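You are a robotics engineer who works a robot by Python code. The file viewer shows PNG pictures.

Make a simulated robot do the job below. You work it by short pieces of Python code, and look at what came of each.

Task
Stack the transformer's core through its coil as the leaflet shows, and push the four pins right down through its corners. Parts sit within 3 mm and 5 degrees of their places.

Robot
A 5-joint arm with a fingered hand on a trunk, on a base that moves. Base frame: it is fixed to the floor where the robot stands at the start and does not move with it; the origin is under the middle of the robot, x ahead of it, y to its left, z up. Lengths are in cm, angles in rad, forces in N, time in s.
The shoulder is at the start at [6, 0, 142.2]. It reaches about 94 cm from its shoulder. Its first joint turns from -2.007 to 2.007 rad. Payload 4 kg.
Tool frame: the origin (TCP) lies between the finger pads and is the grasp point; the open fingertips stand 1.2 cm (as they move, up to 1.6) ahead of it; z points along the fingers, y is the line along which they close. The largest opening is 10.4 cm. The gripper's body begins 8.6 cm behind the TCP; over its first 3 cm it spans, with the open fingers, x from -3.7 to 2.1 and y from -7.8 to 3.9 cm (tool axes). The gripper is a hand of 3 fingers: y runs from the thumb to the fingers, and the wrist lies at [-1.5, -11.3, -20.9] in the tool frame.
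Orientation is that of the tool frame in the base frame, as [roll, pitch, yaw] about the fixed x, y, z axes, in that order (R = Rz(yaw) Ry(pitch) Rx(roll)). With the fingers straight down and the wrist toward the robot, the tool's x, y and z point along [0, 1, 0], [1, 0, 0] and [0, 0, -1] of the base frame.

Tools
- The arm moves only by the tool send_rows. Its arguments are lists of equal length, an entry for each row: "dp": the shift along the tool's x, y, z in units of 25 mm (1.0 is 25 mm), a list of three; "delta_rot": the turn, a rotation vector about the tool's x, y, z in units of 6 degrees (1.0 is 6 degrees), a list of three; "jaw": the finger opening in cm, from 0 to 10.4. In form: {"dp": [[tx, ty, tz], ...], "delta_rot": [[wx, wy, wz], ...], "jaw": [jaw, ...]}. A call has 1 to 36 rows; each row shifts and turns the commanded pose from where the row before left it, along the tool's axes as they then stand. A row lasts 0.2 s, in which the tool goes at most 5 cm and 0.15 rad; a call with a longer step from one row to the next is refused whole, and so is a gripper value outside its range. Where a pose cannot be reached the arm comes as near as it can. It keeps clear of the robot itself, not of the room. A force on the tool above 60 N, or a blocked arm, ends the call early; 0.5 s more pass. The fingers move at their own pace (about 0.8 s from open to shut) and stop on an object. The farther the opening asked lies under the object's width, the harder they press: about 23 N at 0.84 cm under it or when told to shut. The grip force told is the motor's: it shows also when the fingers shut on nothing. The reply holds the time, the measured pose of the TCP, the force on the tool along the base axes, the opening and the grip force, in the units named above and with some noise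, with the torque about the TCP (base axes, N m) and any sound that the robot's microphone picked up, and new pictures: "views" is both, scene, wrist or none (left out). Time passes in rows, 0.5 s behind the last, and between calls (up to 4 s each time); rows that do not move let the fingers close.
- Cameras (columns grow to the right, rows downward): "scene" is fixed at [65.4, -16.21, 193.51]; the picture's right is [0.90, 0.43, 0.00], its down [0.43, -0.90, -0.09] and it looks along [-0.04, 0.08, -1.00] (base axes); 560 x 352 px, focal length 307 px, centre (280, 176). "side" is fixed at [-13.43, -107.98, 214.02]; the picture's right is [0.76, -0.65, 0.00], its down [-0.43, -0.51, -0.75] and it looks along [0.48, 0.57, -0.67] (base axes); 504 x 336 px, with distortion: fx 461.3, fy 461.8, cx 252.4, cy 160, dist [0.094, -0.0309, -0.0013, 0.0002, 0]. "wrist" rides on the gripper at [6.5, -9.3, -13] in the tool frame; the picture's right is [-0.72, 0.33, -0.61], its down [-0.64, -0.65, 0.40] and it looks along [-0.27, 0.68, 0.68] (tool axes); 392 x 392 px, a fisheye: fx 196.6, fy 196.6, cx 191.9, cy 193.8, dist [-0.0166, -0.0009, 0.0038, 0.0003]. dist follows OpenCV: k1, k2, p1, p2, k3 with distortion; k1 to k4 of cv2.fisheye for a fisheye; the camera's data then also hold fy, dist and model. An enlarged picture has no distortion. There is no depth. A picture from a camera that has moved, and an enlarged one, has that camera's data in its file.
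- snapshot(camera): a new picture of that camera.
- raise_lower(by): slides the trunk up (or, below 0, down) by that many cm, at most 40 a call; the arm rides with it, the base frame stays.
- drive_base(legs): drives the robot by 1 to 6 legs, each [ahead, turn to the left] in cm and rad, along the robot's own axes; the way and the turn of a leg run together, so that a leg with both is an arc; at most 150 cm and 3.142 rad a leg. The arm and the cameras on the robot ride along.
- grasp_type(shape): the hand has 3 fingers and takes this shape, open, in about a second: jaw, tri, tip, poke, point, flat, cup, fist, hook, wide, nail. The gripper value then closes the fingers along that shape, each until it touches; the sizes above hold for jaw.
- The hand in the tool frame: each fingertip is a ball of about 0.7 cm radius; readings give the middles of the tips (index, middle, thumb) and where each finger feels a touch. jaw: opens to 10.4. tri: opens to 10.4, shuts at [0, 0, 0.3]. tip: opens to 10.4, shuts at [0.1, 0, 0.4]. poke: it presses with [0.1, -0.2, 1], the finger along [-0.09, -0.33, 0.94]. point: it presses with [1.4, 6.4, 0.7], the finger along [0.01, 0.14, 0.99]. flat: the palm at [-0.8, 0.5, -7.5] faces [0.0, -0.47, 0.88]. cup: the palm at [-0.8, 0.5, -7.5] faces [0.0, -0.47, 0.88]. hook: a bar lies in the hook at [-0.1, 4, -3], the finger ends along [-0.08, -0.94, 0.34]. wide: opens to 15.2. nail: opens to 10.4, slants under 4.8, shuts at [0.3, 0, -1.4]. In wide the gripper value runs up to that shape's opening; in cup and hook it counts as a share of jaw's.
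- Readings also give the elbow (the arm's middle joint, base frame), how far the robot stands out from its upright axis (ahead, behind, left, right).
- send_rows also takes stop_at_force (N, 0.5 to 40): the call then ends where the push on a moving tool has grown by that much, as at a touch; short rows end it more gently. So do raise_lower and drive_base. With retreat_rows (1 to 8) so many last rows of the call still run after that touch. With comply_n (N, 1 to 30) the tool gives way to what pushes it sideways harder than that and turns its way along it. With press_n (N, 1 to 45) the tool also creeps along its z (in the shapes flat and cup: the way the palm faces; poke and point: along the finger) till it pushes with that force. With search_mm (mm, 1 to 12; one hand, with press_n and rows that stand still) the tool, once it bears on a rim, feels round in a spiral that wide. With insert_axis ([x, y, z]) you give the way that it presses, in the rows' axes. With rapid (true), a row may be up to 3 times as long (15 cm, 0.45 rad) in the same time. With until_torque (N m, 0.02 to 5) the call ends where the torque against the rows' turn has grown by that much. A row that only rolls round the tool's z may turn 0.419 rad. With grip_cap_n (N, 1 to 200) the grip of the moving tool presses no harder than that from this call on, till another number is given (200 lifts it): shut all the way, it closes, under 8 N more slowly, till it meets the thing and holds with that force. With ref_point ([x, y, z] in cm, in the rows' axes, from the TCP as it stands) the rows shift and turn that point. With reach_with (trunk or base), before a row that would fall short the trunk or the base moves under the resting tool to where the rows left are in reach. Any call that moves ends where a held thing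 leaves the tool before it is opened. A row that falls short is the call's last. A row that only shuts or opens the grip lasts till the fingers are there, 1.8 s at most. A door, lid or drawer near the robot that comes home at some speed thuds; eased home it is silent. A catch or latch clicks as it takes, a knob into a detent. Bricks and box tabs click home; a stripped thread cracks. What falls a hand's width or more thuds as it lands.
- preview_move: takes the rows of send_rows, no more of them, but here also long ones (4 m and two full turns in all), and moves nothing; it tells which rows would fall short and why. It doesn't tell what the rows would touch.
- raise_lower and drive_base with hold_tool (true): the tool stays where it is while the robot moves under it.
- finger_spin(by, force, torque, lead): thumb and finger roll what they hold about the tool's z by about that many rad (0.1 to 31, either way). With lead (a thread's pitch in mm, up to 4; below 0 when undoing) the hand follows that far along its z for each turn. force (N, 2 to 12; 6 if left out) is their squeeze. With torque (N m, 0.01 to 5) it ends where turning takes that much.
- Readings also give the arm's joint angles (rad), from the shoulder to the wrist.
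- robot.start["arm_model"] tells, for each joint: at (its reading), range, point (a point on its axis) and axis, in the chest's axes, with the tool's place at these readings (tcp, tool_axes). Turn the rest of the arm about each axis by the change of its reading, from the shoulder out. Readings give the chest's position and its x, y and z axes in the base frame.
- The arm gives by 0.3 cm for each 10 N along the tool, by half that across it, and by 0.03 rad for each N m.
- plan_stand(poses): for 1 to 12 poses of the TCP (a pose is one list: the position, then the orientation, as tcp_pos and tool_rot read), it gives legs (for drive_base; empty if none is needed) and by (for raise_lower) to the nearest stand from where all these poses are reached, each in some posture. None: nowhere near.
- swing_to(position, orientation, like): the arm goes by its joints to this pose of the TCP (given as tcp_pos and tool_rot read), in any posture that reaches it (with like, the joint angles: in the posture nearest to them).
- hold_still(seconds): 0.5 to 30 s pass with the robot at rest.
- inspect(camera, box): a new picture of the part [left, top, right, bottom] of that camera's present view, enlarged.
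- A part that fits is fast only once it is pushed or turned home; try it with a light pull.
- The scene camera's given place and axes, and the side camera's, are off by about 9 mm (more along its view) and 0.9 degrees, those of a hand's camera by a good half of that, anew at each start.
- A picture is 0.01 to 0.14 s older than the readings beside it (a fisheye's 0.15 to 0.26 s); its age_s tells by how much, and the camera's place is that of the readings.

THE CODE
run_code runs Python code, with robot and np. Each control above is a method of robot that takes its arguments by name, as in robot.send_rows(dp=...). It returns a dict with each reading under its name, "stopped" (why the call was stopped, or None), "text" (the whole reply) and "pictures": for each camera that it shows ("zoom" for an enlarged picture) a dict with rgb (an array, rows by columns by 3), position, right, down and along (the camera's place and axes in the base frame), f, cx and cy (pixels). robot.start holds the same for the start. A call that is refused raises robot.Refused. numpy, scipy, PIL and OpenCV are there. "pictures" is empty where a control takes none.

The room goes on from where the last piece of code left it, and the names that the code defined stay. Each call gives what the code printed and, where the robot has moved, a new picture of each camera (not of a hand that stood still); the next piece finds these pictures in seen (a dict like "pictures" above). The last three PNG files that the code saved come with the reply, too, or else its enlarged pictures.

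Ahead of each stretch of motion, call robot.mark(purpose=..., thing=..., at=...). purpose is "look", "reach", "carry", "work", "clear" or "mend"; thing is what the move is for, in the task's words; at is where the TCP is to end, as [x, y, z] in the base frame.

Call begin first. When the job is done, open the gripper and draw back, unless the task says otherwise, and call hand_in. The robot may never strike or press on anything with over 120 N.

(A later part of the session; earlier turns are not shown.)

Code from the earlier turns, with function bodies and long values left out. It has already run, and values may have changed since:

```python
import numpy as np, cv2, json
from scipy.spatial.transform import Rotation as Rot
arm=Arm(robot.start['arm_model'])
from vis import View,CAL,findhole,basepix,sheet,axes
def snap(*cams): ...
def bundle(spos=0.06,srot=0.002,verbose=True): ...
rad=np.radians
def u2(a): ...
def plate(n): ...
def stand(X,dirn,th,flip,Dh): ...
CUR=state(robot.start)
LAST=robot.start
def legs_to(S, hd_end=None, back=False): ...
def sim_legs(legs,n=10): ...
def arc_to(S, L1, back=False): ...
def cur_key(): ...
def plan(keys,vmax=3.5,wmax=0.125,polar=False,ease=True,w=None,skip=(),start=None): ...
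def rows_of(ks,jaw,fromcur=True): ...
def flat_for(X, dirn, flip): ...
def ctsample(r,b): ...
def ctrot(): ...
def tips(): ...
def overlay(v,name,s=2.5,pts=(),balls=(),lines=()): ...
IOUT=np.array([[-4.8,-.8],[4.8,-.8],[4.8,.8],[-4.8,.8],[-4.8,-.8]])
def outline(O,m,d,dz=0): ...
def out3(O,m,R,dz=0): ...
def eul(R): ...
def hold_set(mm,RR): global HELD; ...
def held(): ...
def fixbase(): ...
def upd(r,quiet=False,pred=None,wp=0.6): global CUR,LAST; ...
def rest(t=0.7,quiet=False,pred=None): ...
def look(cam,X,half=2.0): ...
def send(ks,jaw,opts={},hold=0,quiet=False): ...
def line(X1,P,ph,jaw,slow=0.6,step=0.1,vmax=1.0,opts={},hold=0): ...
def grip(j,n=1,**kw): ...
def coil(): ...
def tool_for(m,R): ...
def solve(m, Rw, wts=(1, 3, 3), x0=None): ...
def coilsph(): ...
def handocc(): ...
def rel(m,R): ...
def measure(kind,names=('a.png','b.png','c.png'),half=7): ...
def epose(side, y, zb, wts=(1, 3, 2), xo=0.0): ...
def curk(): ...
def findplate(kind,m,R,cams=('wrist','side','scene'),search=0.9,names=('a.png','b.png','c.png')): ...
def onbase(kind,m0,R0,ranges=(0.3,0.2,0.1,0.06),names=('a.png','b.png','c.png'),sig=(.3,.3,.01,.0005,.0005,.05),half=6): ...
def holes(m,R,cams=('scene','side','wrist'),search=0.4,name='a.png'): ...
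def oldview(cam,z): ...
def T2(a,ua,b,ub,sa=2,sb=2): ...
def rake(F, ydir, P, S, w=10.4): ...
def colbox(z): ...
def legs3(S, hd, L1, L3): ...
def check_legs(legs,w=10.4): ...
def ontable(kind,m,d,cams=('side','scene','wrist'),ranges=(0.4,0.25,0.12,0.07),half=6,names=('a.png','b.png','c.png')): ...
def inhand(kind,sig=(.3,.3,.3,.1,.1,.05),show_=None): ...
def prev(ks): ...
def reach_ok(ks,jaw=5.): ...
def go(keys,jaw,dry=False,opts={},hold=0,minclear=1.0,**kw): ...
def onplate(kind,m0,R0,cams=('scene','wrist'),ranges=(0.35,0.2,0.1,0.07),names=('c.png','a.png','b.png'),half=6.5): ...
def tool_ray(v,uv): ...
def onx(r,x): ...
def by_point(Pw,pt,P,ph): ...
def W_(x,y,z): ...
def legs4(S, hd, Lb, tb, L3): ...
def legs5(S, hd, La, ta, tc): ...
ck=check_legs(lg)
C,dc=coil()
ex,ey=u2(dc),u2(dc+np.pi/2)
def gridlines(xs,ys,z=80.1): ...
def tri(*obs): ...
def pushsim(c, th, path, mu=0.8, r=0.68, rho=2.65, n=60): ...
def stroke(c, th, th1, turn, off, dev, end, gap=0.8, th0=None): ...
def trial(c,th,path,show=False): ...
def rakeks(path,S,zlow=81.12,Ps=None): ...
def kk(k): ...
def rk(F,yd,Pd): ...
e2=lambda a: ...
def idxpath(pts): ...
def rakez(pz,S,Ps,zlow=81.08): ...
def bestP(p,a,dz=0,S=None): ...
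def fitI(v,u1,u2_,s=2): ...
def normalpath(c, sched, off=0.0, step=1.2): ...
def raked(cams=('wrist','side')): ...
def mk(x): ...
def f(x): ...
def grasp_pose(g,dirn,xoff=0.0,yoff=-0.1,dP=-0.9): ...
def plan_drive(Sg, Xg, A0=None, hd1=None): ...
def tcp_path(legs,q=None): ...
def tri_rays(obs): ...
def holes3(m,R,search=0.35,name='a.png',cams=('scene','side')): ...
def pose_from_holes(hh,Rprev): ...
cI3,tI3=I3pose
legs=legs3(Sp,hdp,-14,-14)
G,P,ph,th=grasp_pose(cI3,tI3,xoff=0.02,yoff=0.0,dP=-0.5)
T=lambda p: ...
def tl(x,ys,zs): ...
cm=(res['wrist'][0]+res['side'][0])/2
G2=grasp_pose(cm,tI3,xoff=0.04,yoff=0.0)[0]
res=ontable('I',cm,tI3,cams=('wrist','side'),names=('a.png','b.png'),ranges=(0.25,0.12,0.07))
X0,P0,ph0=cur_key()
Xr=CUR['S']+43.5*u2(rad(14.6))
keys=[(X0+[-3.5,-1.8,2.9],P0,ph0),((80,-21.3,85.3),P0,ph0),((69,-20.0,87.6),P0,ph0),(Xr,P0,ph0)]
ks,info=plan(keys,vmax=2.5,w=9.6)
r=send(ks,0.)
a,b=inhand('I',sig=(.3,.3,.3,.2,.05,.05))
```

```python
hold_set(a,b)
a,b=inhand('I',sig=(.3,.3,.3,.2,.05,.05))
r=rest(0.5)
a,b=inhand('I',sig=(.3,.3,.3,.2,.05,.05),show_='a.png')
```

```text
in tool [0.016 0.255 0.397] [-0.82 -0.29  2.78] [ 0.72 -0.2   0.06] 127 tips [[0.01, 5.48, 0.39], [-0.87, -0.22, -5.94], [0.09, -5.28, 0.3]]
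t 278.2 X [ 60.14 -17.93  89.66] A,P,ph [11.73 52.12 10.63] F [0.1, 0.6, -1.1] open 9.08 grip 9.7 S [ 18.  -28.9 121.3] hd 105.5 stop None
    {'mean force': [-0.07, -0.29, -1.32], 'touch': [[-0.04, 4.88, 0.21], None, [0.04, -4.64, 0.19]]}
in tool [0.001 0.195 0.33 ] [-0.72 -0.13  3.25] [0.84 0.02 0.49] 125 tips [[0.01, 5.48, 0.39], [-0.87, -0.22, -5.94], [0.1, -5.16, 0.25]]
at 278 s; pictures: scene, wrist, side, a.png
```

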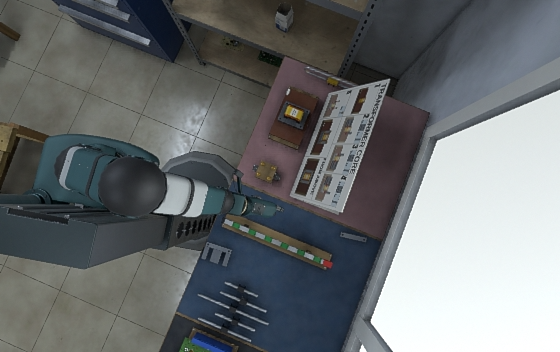

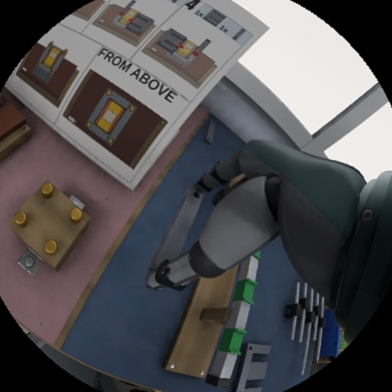

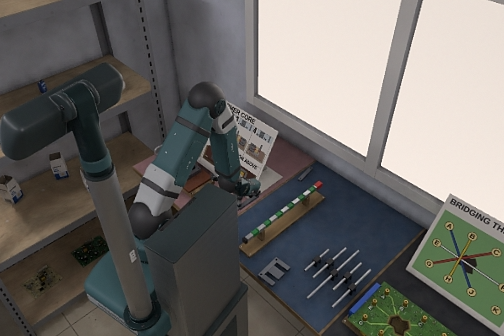

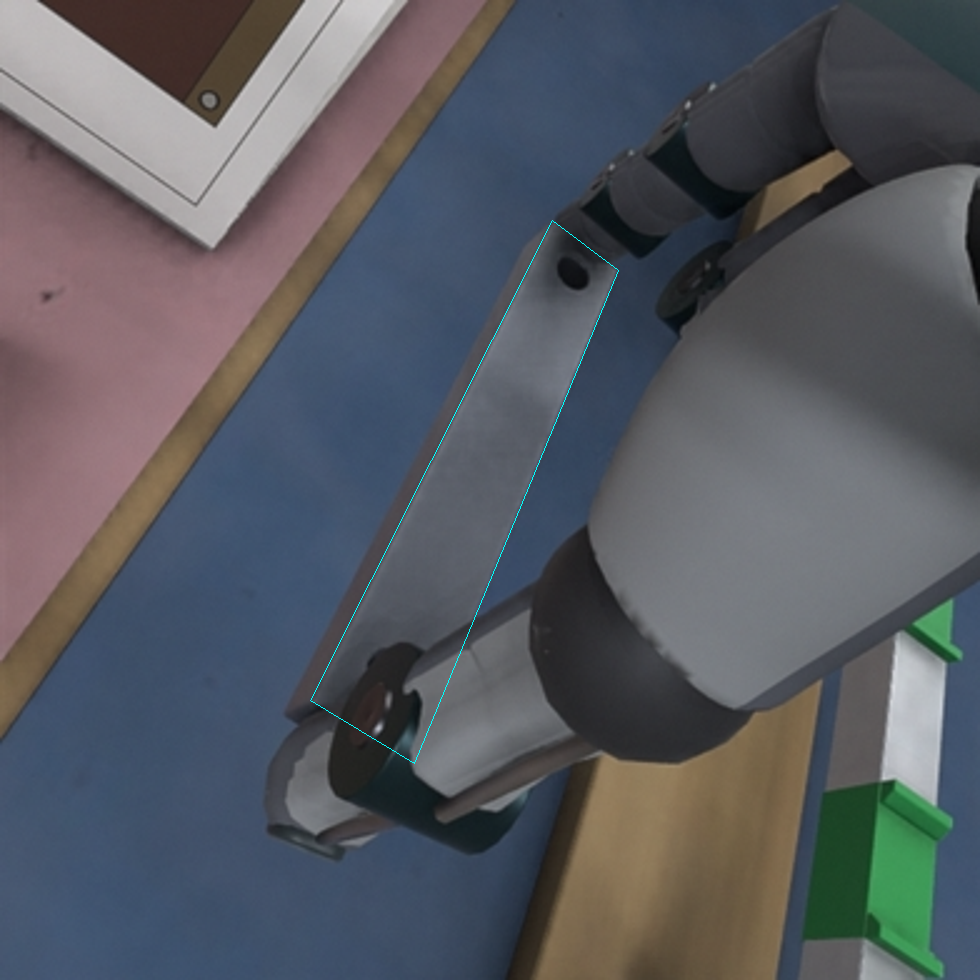

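```python
hold_set(a,b)
legs=[[36.7,0.0]]; ck=check_legs(legs,9.6); print(ck); assert ck['arm'][0]>1.5
r=upd(robot.drive_base(legs=legs))
w_,f_=measure('I')
```

```text
{'arm': (2.0, 'coil'), 'shelf': 13.4, 'col': 9.2, 'leg': 19.1, 'S': array([  8.18,   6.48, 121.27]), 'hd': 105.5, 'tcp': array([50.5, 17.4, 89.6])}
t 280.6 X [50.3  17.92 89.58] A,P,ph [11.63 52.03 10.51] F [-0.7, -0.6, -1.6] open 9.08 grip 10.1 S [  8.    7.  121.3] hd 105.4 stop None
    {'touch': [[0.01, 4.86, 0.19], None, [0.01, -4.73, 0.22]]}
wrist (array([-3.885,  2.863,  6.121]), array([-2.21, -0.86,  0.24])) {'dx': array([ 0.093, -0.057, -0.128]), 'drot': array([-1.39, -0.71,  0.23]), 'n': 126, 'ins': array([ 0.005, -0.001]), 'inl': 116, 'sd': array([0.09, 0.04, 0.15, 2.01, 0.87, 0.28])}
fixed (array([-3.978,  2.989,  6.17 ]), array([-2.19, -0.52,  0.14])) {'dx': array([-0.1  ,  0.12 ,  0.048]), 'drot': array([-0.  ,  0.34, -0.1 ]), 'n': 108, 'ins': array([-0.014, -0.005]), 'inl': 80, 'sd': array([0.02, 0.03, 0.03, 0.17, 0.12, 0.1 ])}
at 281 s; pictures: scene, wrist, side, a.png, b.png, c.png
```

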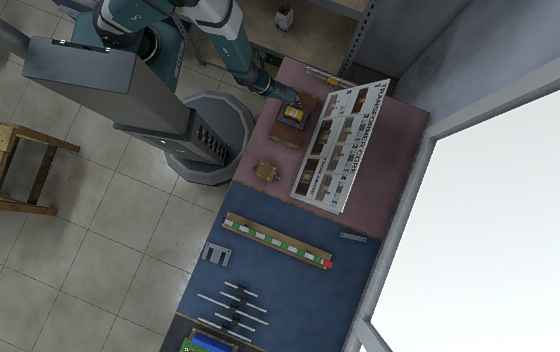

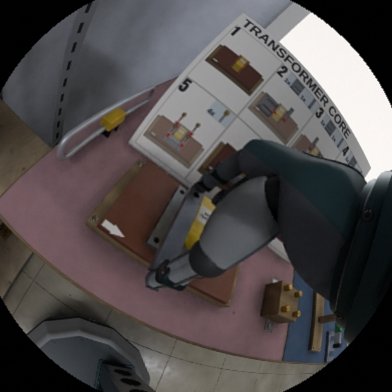

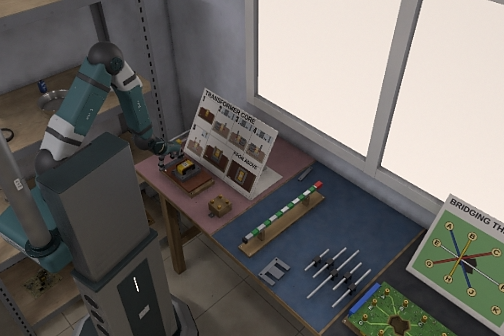

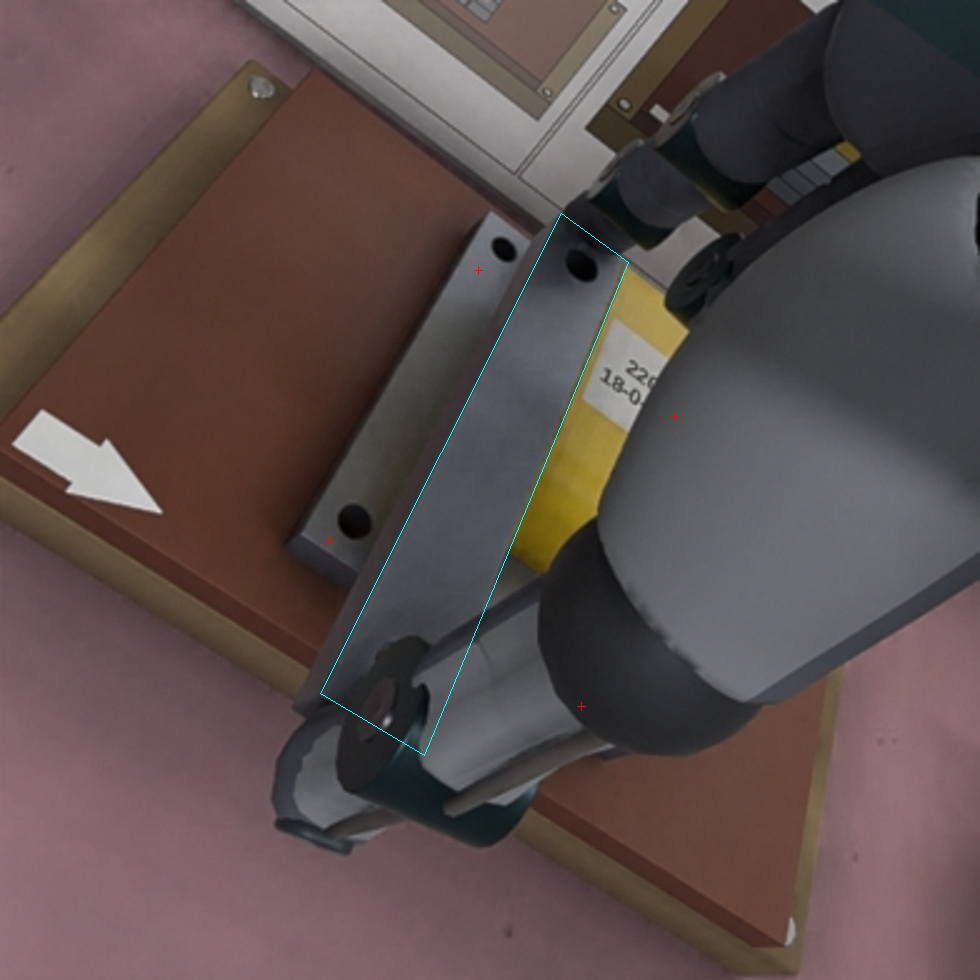

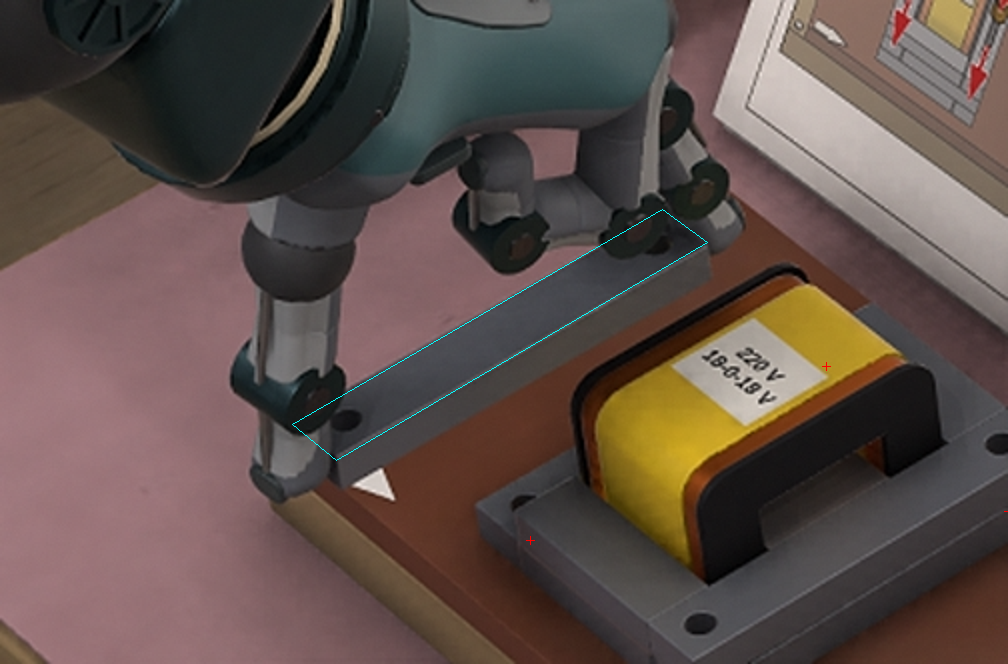

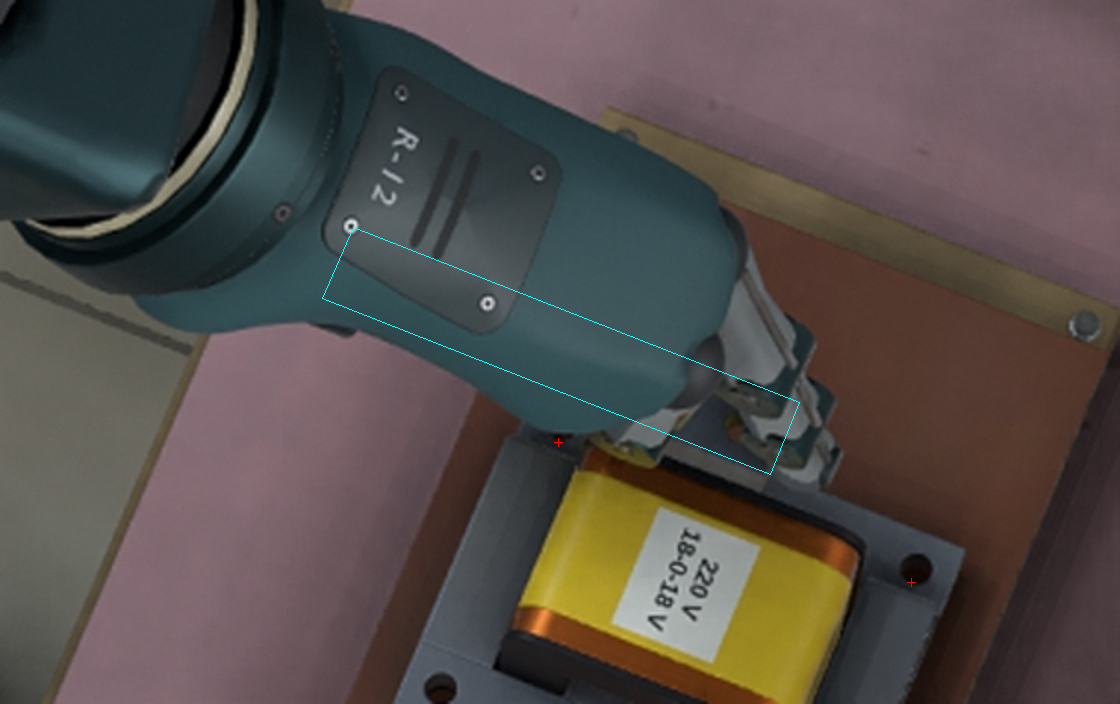

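```python
hold_set((w_[0]+f_[0])/2,Rot.from_matrix([w_[1],f_[1]]).mean([1,1]).as_matrix())
m0,R0=held(); c0=rel(m0,R0)[0]
ks=[solve(W_(*p),Rz(dc),(0.5,3,3)) for p in ((c0[0]+0.6,c0[1]+0.3,6.1),(-2.0,3.65,5.7),(-0.6,3.75,5.0),(-0.05,3.7,4.1),(0,3.6,3.4),(0,3.6,3.1))]
print([k['err'] for k in ks[-2:]],[clear(k,9.6,('core','coil','plate')) for k in ks[-2:]])
r=send([curk()]+ks,0.)
w_,f_=measure('I')
hh=holes3(*held(),name=None)
```

```text
[array([-2.05, -0.01, -0.04]), array([-2.05, -0.01, -0.04])] [(5.3, 'leaflet'), (5.2, 'leaflet')]
t 282.3 X [54.18 18.81 86.52] A,P,ph [11.73 52.7  10.92] F [-0.2, -0.9, -1.5] open 9.08 grip 9.9 S [  8.1   7.  121.3] hd 105.4 stop None
    {'touch': [[-0.03, 4.87, 0.27], None, [0.03, -4.71, 0.18]]}
   miss [-0.07 -0.04 -0.05] [-0.    0.02  0.  ]
wrist (array([-0.049,  3.59 ,  3.17 ]), array([-1.17,  0.22, -0.06])) {'dx': array([-0.035, -0.006,  0.08 ]), 'drot': array([ 0.87,  0.26, -0.02]), 'n': 135, 'ins': array([ 0.019, -0.003]), 'inl': 123, 'sd': array([0.08, 0.04, 0.14, 1.66, 0.83, 0.27])}
fixed (array([-0.059,  3.573,  3.157]), array([-1.16,  0.38, -0.13])) {'dx': array([-0.009, -0.018, -0.013]), 'drot': array([-0.  ,  0.16, -0.07]), 'n': 98, 'ins': array([ 0.004, -0.02 ]), 'inl': 87, 'sd': array([0.02, 0.03, 0.03, 0.17, 0.12, 0.1 ])}
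   -4 side [-4.011  3.705  3.091] rms 0.015 con 0.35
   4 scene [3.868 3.504 3.09 ] rms 0.062 con 0.16
   4 side [3.937 3.597 3.09 ] rms 0.05 con 0.05
4 tri [3.866 3.47  3.213] 0.009
at 282 s; pictures: scene, wrist, side, a.png, b.png, c.png
```

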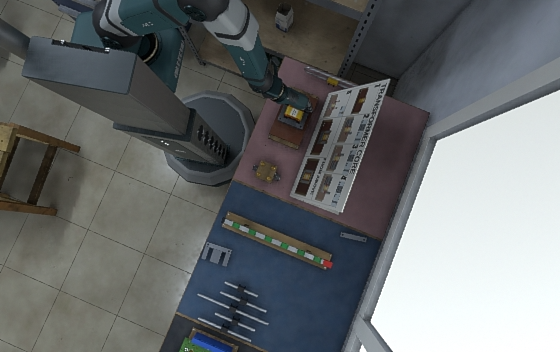

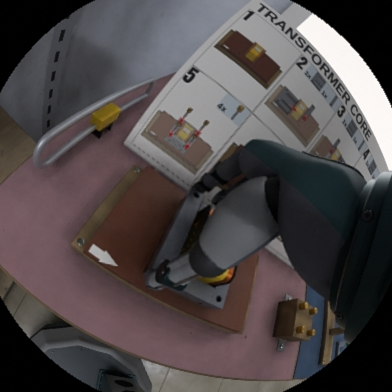

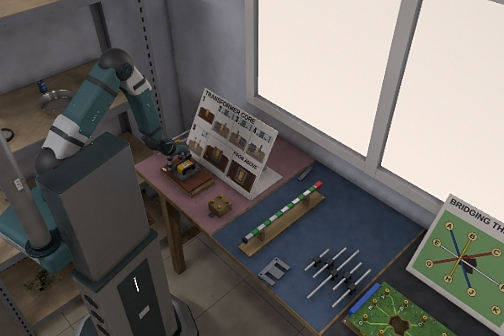

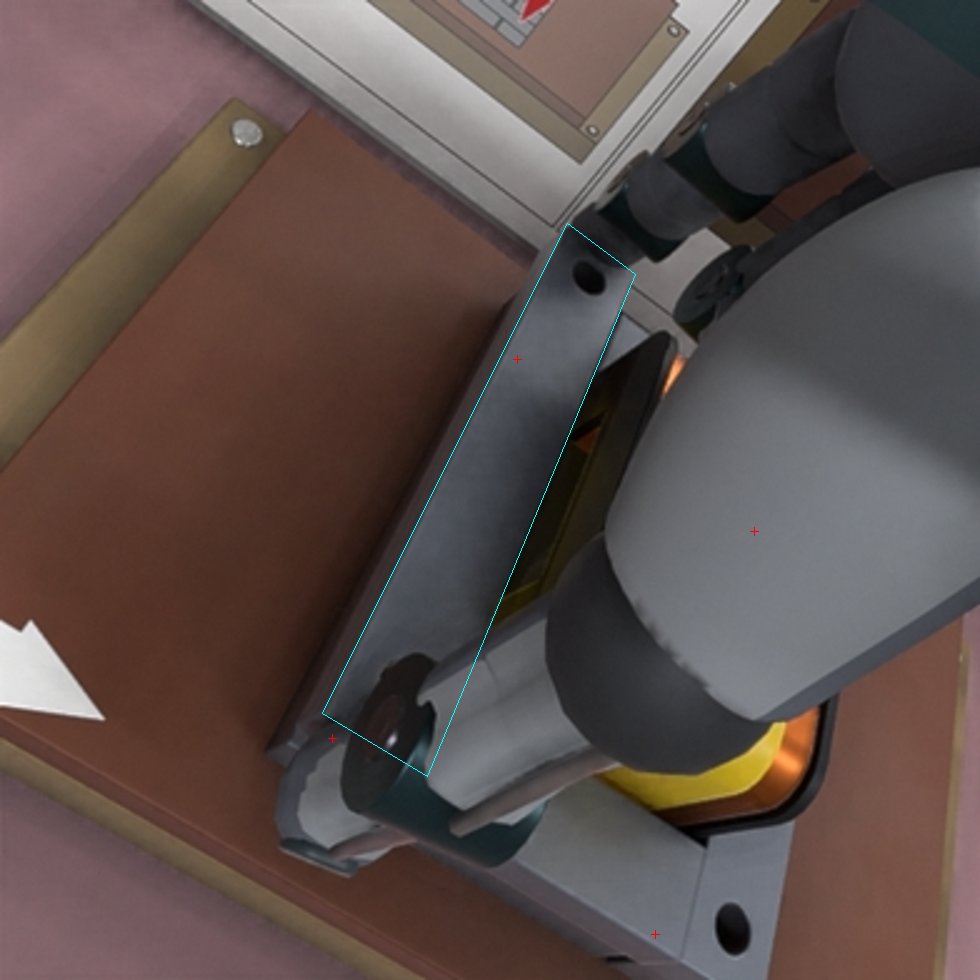

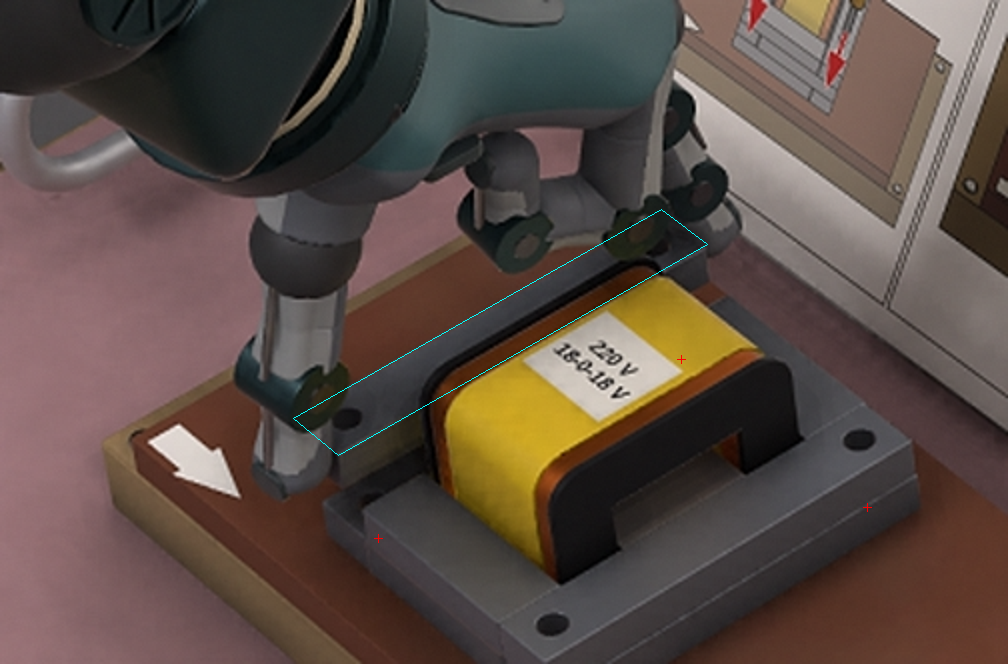

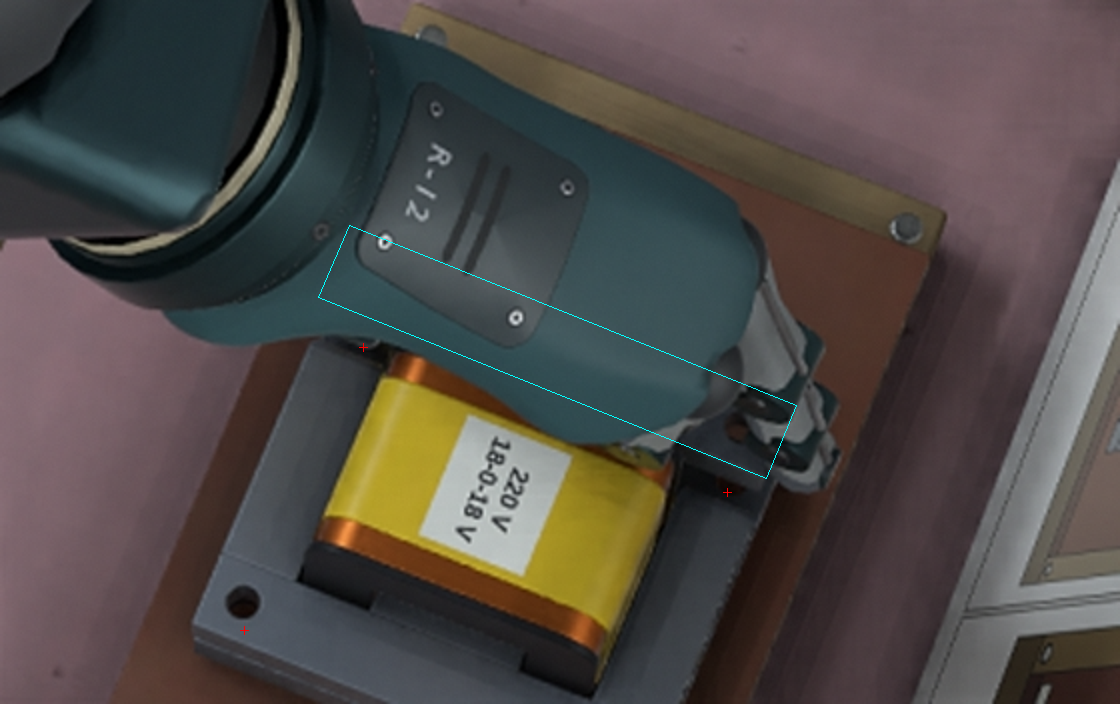

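```python
hold_set((w_[0]+f_[0])/2,Rot.from_matrix([w_[1],f_[1]]).mean([1,1]).as_matrix())
ks=[solve(W_(*p),Rz(dc),(0.3,3,3)) for p in ((0,3.5,2.85),(0,3.43,2.55),(0,3.4,2.3),(0,3.36,2.15),(0,3.28,2.07),(0,3.24,2.0))]
r=send([curk()]+ks,0.,opts=dict(stop_at_force=3))
print(rel(*held()))
w_,f_=measure('I')
```

```text
t 284.0 X [54.26 18.49 85.52] A,P,ph [11.34 52.64 10.48] F [0.3, 0.3, 0.8] open 9.08 grip 10.1 S [  8.1   7.  121.3] hd 105.4 stop stopped in row 6: the force on the tool changed by as much as was asked; the commanded pose now lies on the row's line, as far along as the tool got
    {'touch': [[-0.03, 4.92, 0.22], [-1.19, 2.25, -2.25], [0.0, -4.73, 0.13]]}
   miss [0.01 0.02 0.16] [ 0.02  0.2  -0.12]
(array([0.01 , 3.258, 2.156]), array([-1.42,  0.2 , -0.13]))
wrist (array([-0.095,  3.315,  2.316]), array([-1.25,  0.98, -0.33])) {'dx': array([-0.109,  0.051,  0.159]), 'drot': array([ 0.13,  0.79, -0.2 ]), 'n': 128, 'ins': array([ 0.021, -0.009]), 'inl': 118, 'sd': array([0.09, 0.04, 0.15, 1.75, 0.87, 0.29])}
fixed (array([-0.116,  3.273,  2.265]), array([-1.25,  0.91, -0.3 ])) {'dx': array([-0.018, -0.043, -0.051]), 'drot': array([ 0.  , -0.08,  0.03]), 'n': 22, 'ins': array([-0.009,  0.   ]), 'inl': 15, 'sd': array([0.02, 0.03, 0.04, 0.17, 0.15, 0.11])}
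at 284 s; pictures: scene, wrist, side, a.png, b.png, c.png
```

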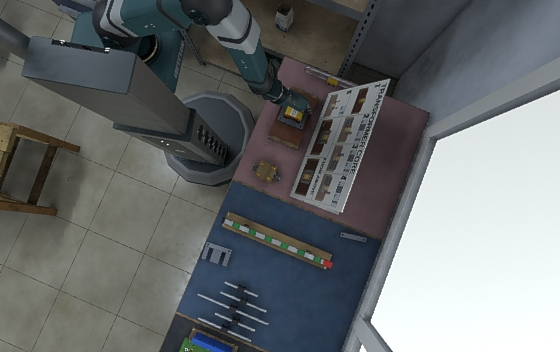

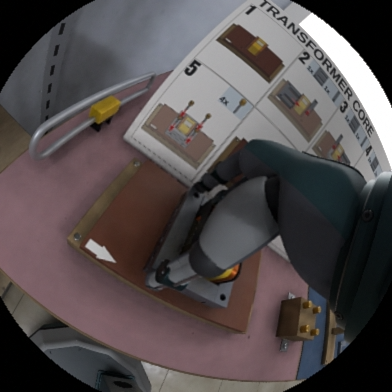

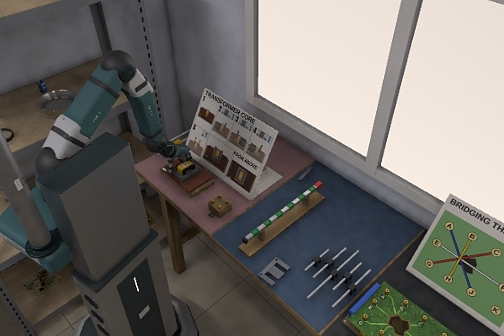

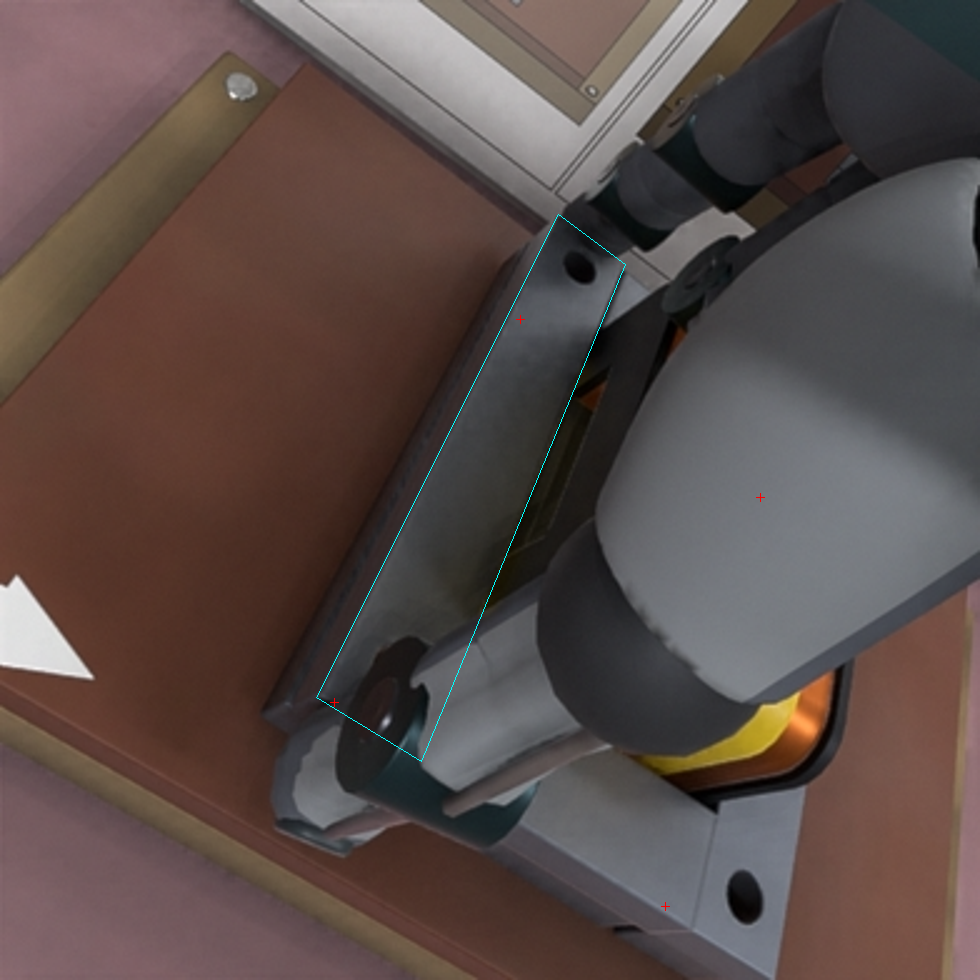

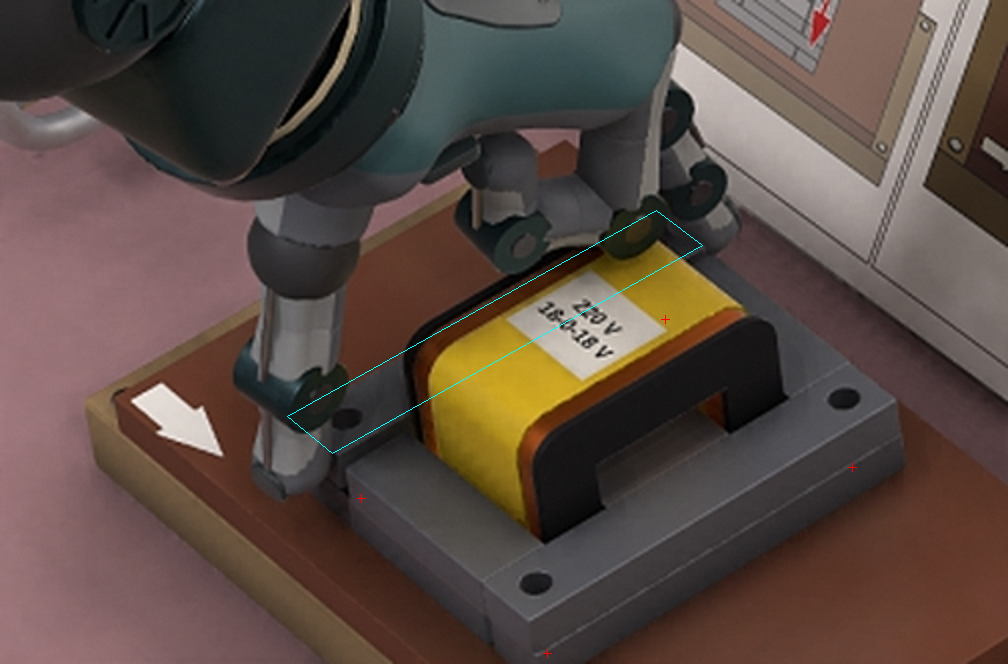

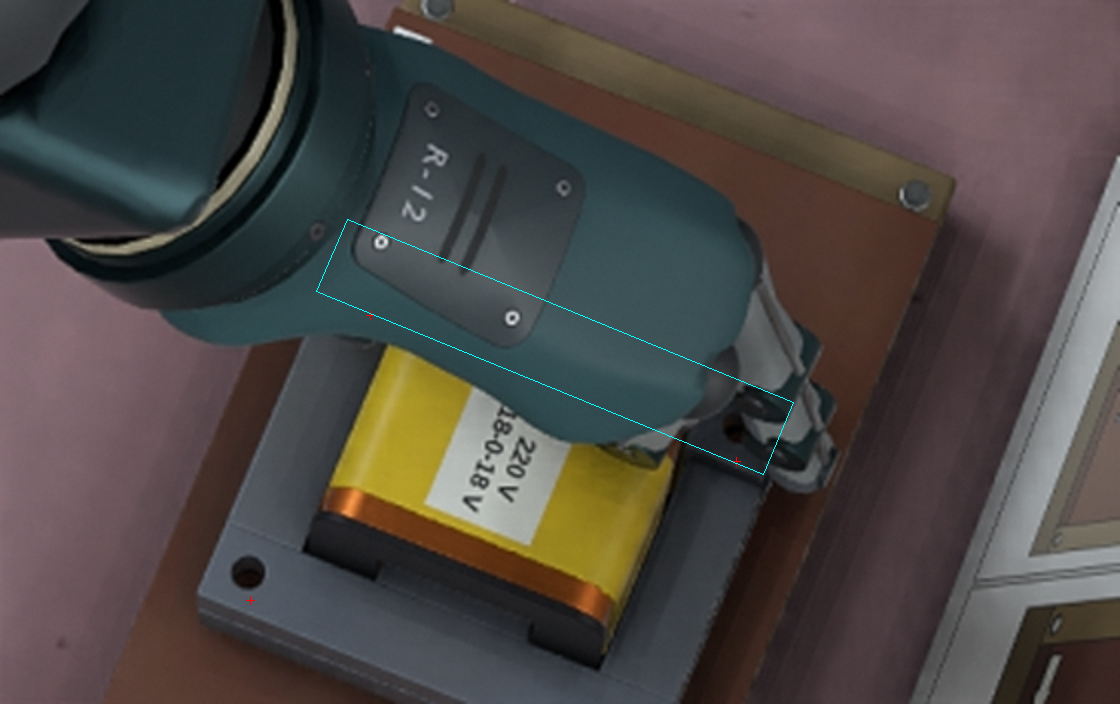

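```python
X0,P0,ph0=cur_key()
k=arm.ik(X0-0.04*ey,P0,ph0,CUR['S'],CUR['hd'])
r=send([curk(),k],0.,hold=1)
robot.mark(purpose='clear',thing='I plate for layer 2',at=[float(x) for x in X0+[0,0,5]])
r=grip(10.4,1)
print(LAST['fingertips'])
snap('scene','side')
v=look('side',W_(-2,3.2,2),4); overlay(v,'a.png',2,pts=[W_(-4,3.2,2)]); v=look('scene',W_(2,3.2,2),4); overlay(v,'b.png',2,pts=[W_(4,3.2,2)])
v=look('wrist',W_(0,3.2,2),6); overlay(v,'c.png',2.5,lines=[out3(IOUT,W_(0,3.2,2),Rz(dc))])
```

```text
t 284.4 X [54.26 18.47 85.52] A,P,ph [11.37 52.64 10.51] F [0.6, -1.1, 0.7] open 9.08 grip 10.4 S [  8.1   7.  121.3] hd 105.4 stop None
    {'touch': [[0.02, 4.87, 0.2], [-1.2, 2.29, -2.26], [0.04, -4.66, 0.24]]}
   miss [-0.02  0.09  0.01] [ 0.02  0.   -0.01]
t 289.6 X [54.25 18.47 85.53] A,P,ph [11.35 52.56 10.49] F [0.2, 0.1, 1.9] open 9.67 grip 0.1 S [  8.    7.  121.3] hd 105.4 stop None
    {'mean force': [-0.24, 0.02, 2.38], 'touch': [None, [-1.26, 2.61, -2.19], None]}
[[0.02, 5.86, 0.3], [-0.93, -0.27, -4.73], [0.03, -6.0, 0.22]]
at 291 s; pictures: scene, wrist, side, a.png, b.png, c.png
```

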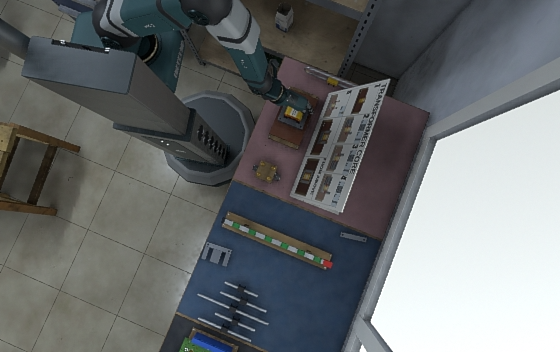

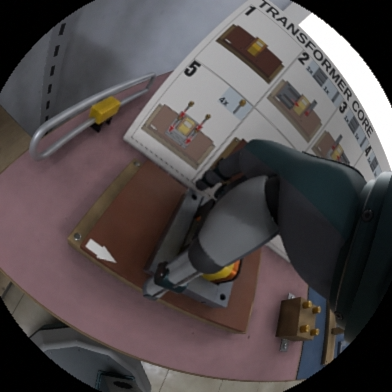

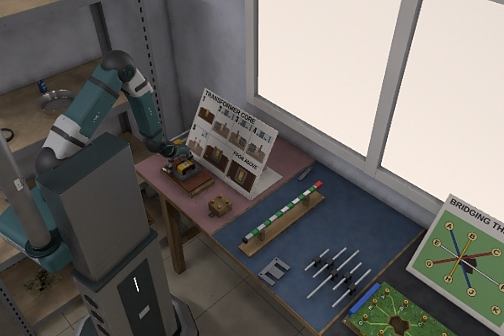

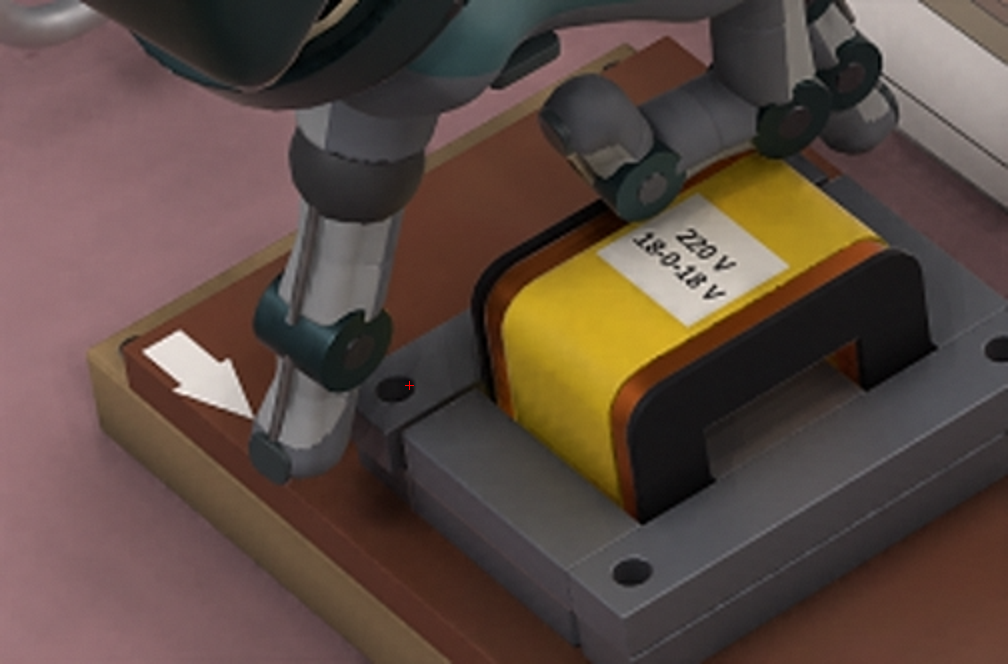

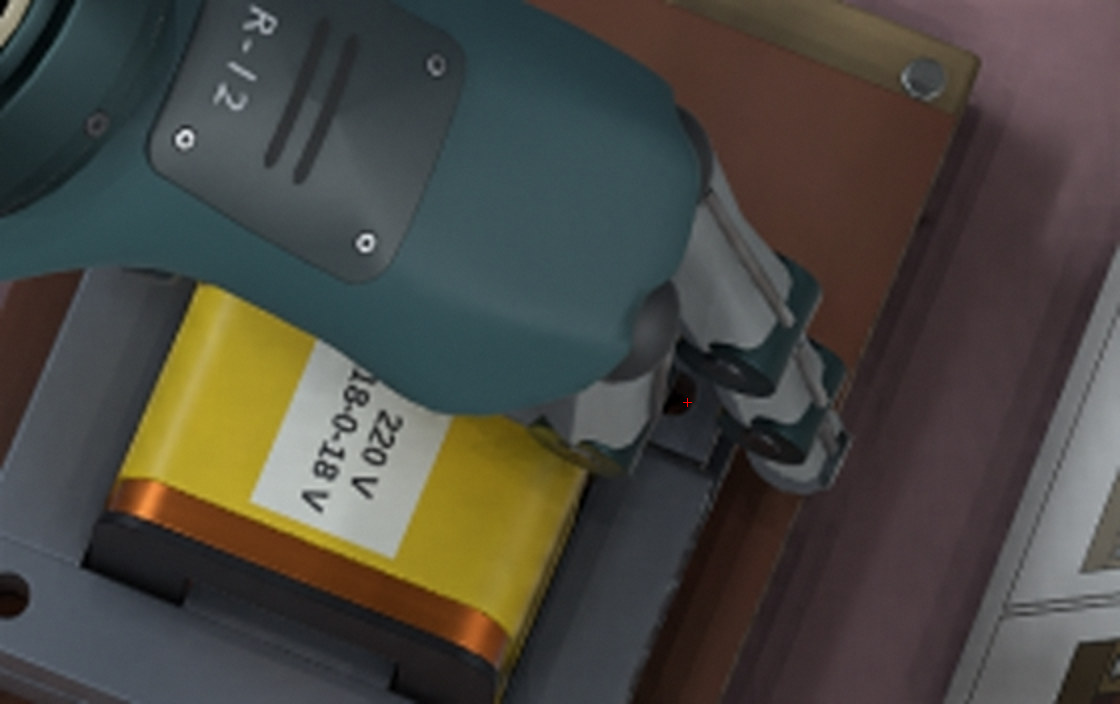

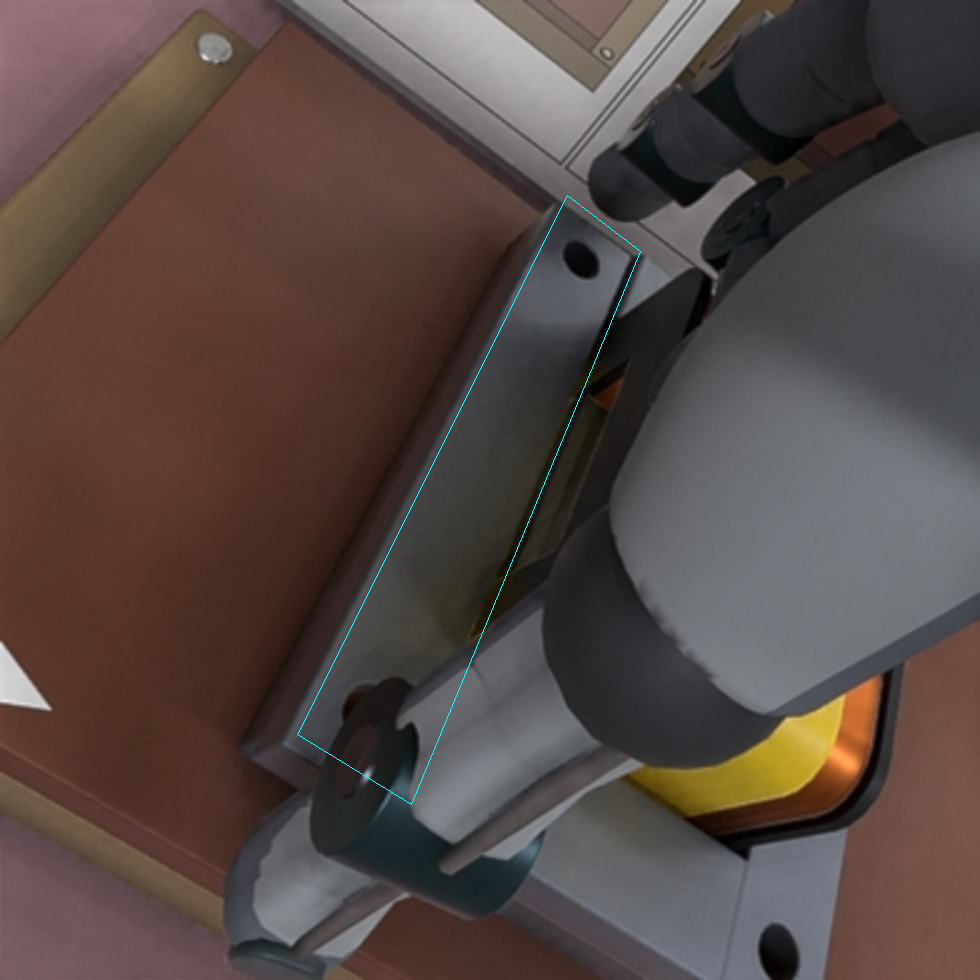

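```python
hh=holes3(W_(-0.2,3.3,2.0),Rz(dc),cams=('scene','side','wrist'),search=0.25)
res=onplate('I',W_(-0.2,3.3,2.0),Rz(dc),cams=('wrist',),ranges=(0.15,0.1,0.07),names=('b.png',))
hE=holes3(W_(0,-3.2,2.0),Rz(dc),cams=('scene','side','wrist'),name=None)
print([rel(t,np.eye(3))[0] for t in tips()])
```

```text
-4 side [-4.238  3.275  2.   ] rms 0.009 con 0.38
   -4 wrist [-4.137  3.33   2.   ] rms 0.064 con 0.12
-4 tri [-4.166  3.327  1.957] 0.043
   4 scene [3.739 3.249 2.   ] rms 0.045 con 0.27
   4 side [4.    3.489 2.   ] rms 0.074 con 0.05
   4 wrist [3.764 3.303 2.   ] rms 0.01 con 0.62
4 tri [3.784 3.281 2.107] 0.133
wrist (array([-0.216,  3.313,  1.999]), array([-0.  ,  0.01, -0.14])) 136 124 [0.01 0.   0.   0.03 0.03 0.07]
   -4 scene [-4.031 -3.188  2.   ] rms 0.005 con 0.56
   -4 side [-4.034 -3.182  2.   ] rms 0.007 con 0.44
   -4 wrist [-4.039 -3.146  2.   ] rms 0.006 con 0.57
-4 tri [-4.029 -3.172  1.978] 0.011
   4 scene [ 3.968 -3.196  2.   ] rms 0.005 con 0.53
   4 side [ 3.967 -3.19   2.   ] rms 0.006 con 0.5
4 tri [ 3.967 -3.195  2.003] 0.003
[array([5.657, 3.239, 2.233]), array([-0.477,  1.766,  7.13 ]), array([-6.203,  3.294,  2.32 ])]
at 294 s; pictures: a.png, b.png
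```

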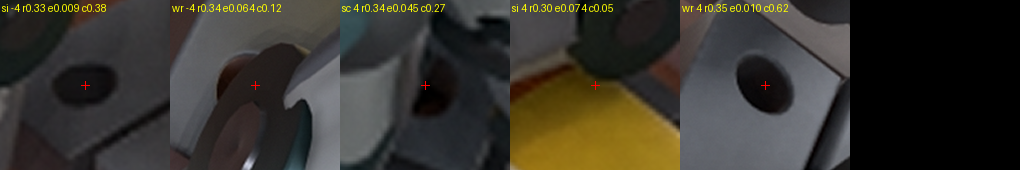

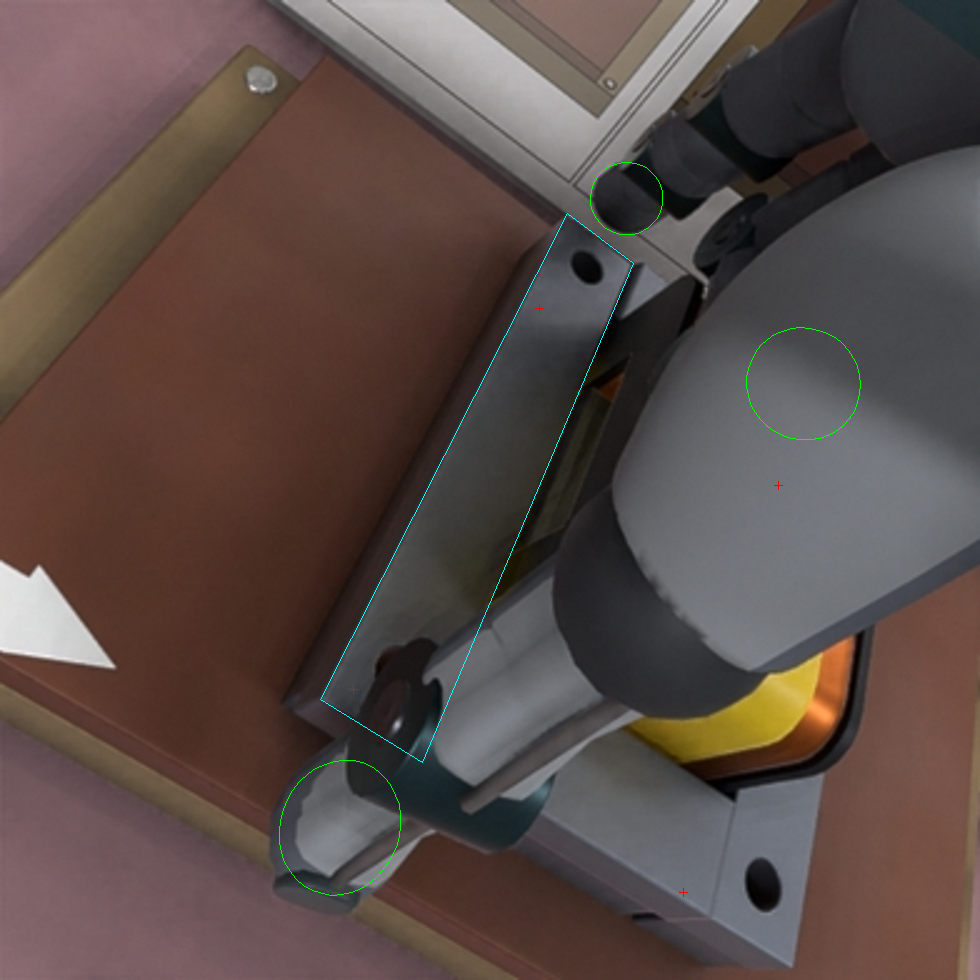

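```python
X0,P0,ph0=cur_key(); tt=np.array(LAST['fingertips'][2]); t0=rel(tips()[2],np.eye(3))[0]
robot.mark(purpose='mend',thing='I plate for layer 2',at=[float(x) for x in X0+0.6*ex])
pts=[(t0[0]+0.1,t0[1],2.2,-1.7),(-5.95,3.28,1.98,-3.5),(-5.8,3.27,1.98,-3.5),(-5.68,3.25,1.98,-3.5)]
ks=[by_point(W_(x,y,z),tt,P0+rad(dp),ph0) for x,y,z,dp in pts]
r=send([curk()]+ks,10.4,hold=1)
def sidehole(x,y,z,search=0.25,cam='side'):
    snap(cam); X=W_(x,y,z); v=look(cam,X,2.0); f=findhole(v,X,search=search); print(cam,rel(f['C'],np.eye(3))[0],round(f['rms'],3),round(f['con'],2)); return rel(f['C'],np.eye(3))[0]
print([rel(t,np.eye(3))[0] for t in tips()])
h=sidehole(-4.15,3.27,2.0); h2=sidehole(3.85,3.27,2.0,cam='wrist'); h3=sidehole(-4.03,-3.19,2.0,cam='wrist')
v=look('side',W_(-4,3.2,2),3); overlay(v,'a.png',2,pts=[W_(-4,3.2,2)],balls=tips())
```

```text
t 295.4 X [54.74 18.44 85.57] A,P,ph [11.22 49.09 10.46] F [-0.5, -0.2, 0.5] open 9.67 grip 0.0 S [  8.1   7.  121.3] hd 105.4 stop None
    {'touch': [None, None, [0.04, -5.24, 0.15]]}
   miss [-0.06  0.    0.08] [-0.02  0.02  0.02]
[array([6.152, 3.17 , 2.624]), array([-0.385,  1.704,  7.098]), array([-5.677,  3.226,  2.098])]
side [-4.131  3.237  2.   ] 0.022 0.29
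wrist [3.975 3.267 2.   ] 0.009 0.68
wrist [-3.968 -3.135  2.   ] 0.006 0.58
at 296 s; pictures: scene, wrist, side, a.png
```

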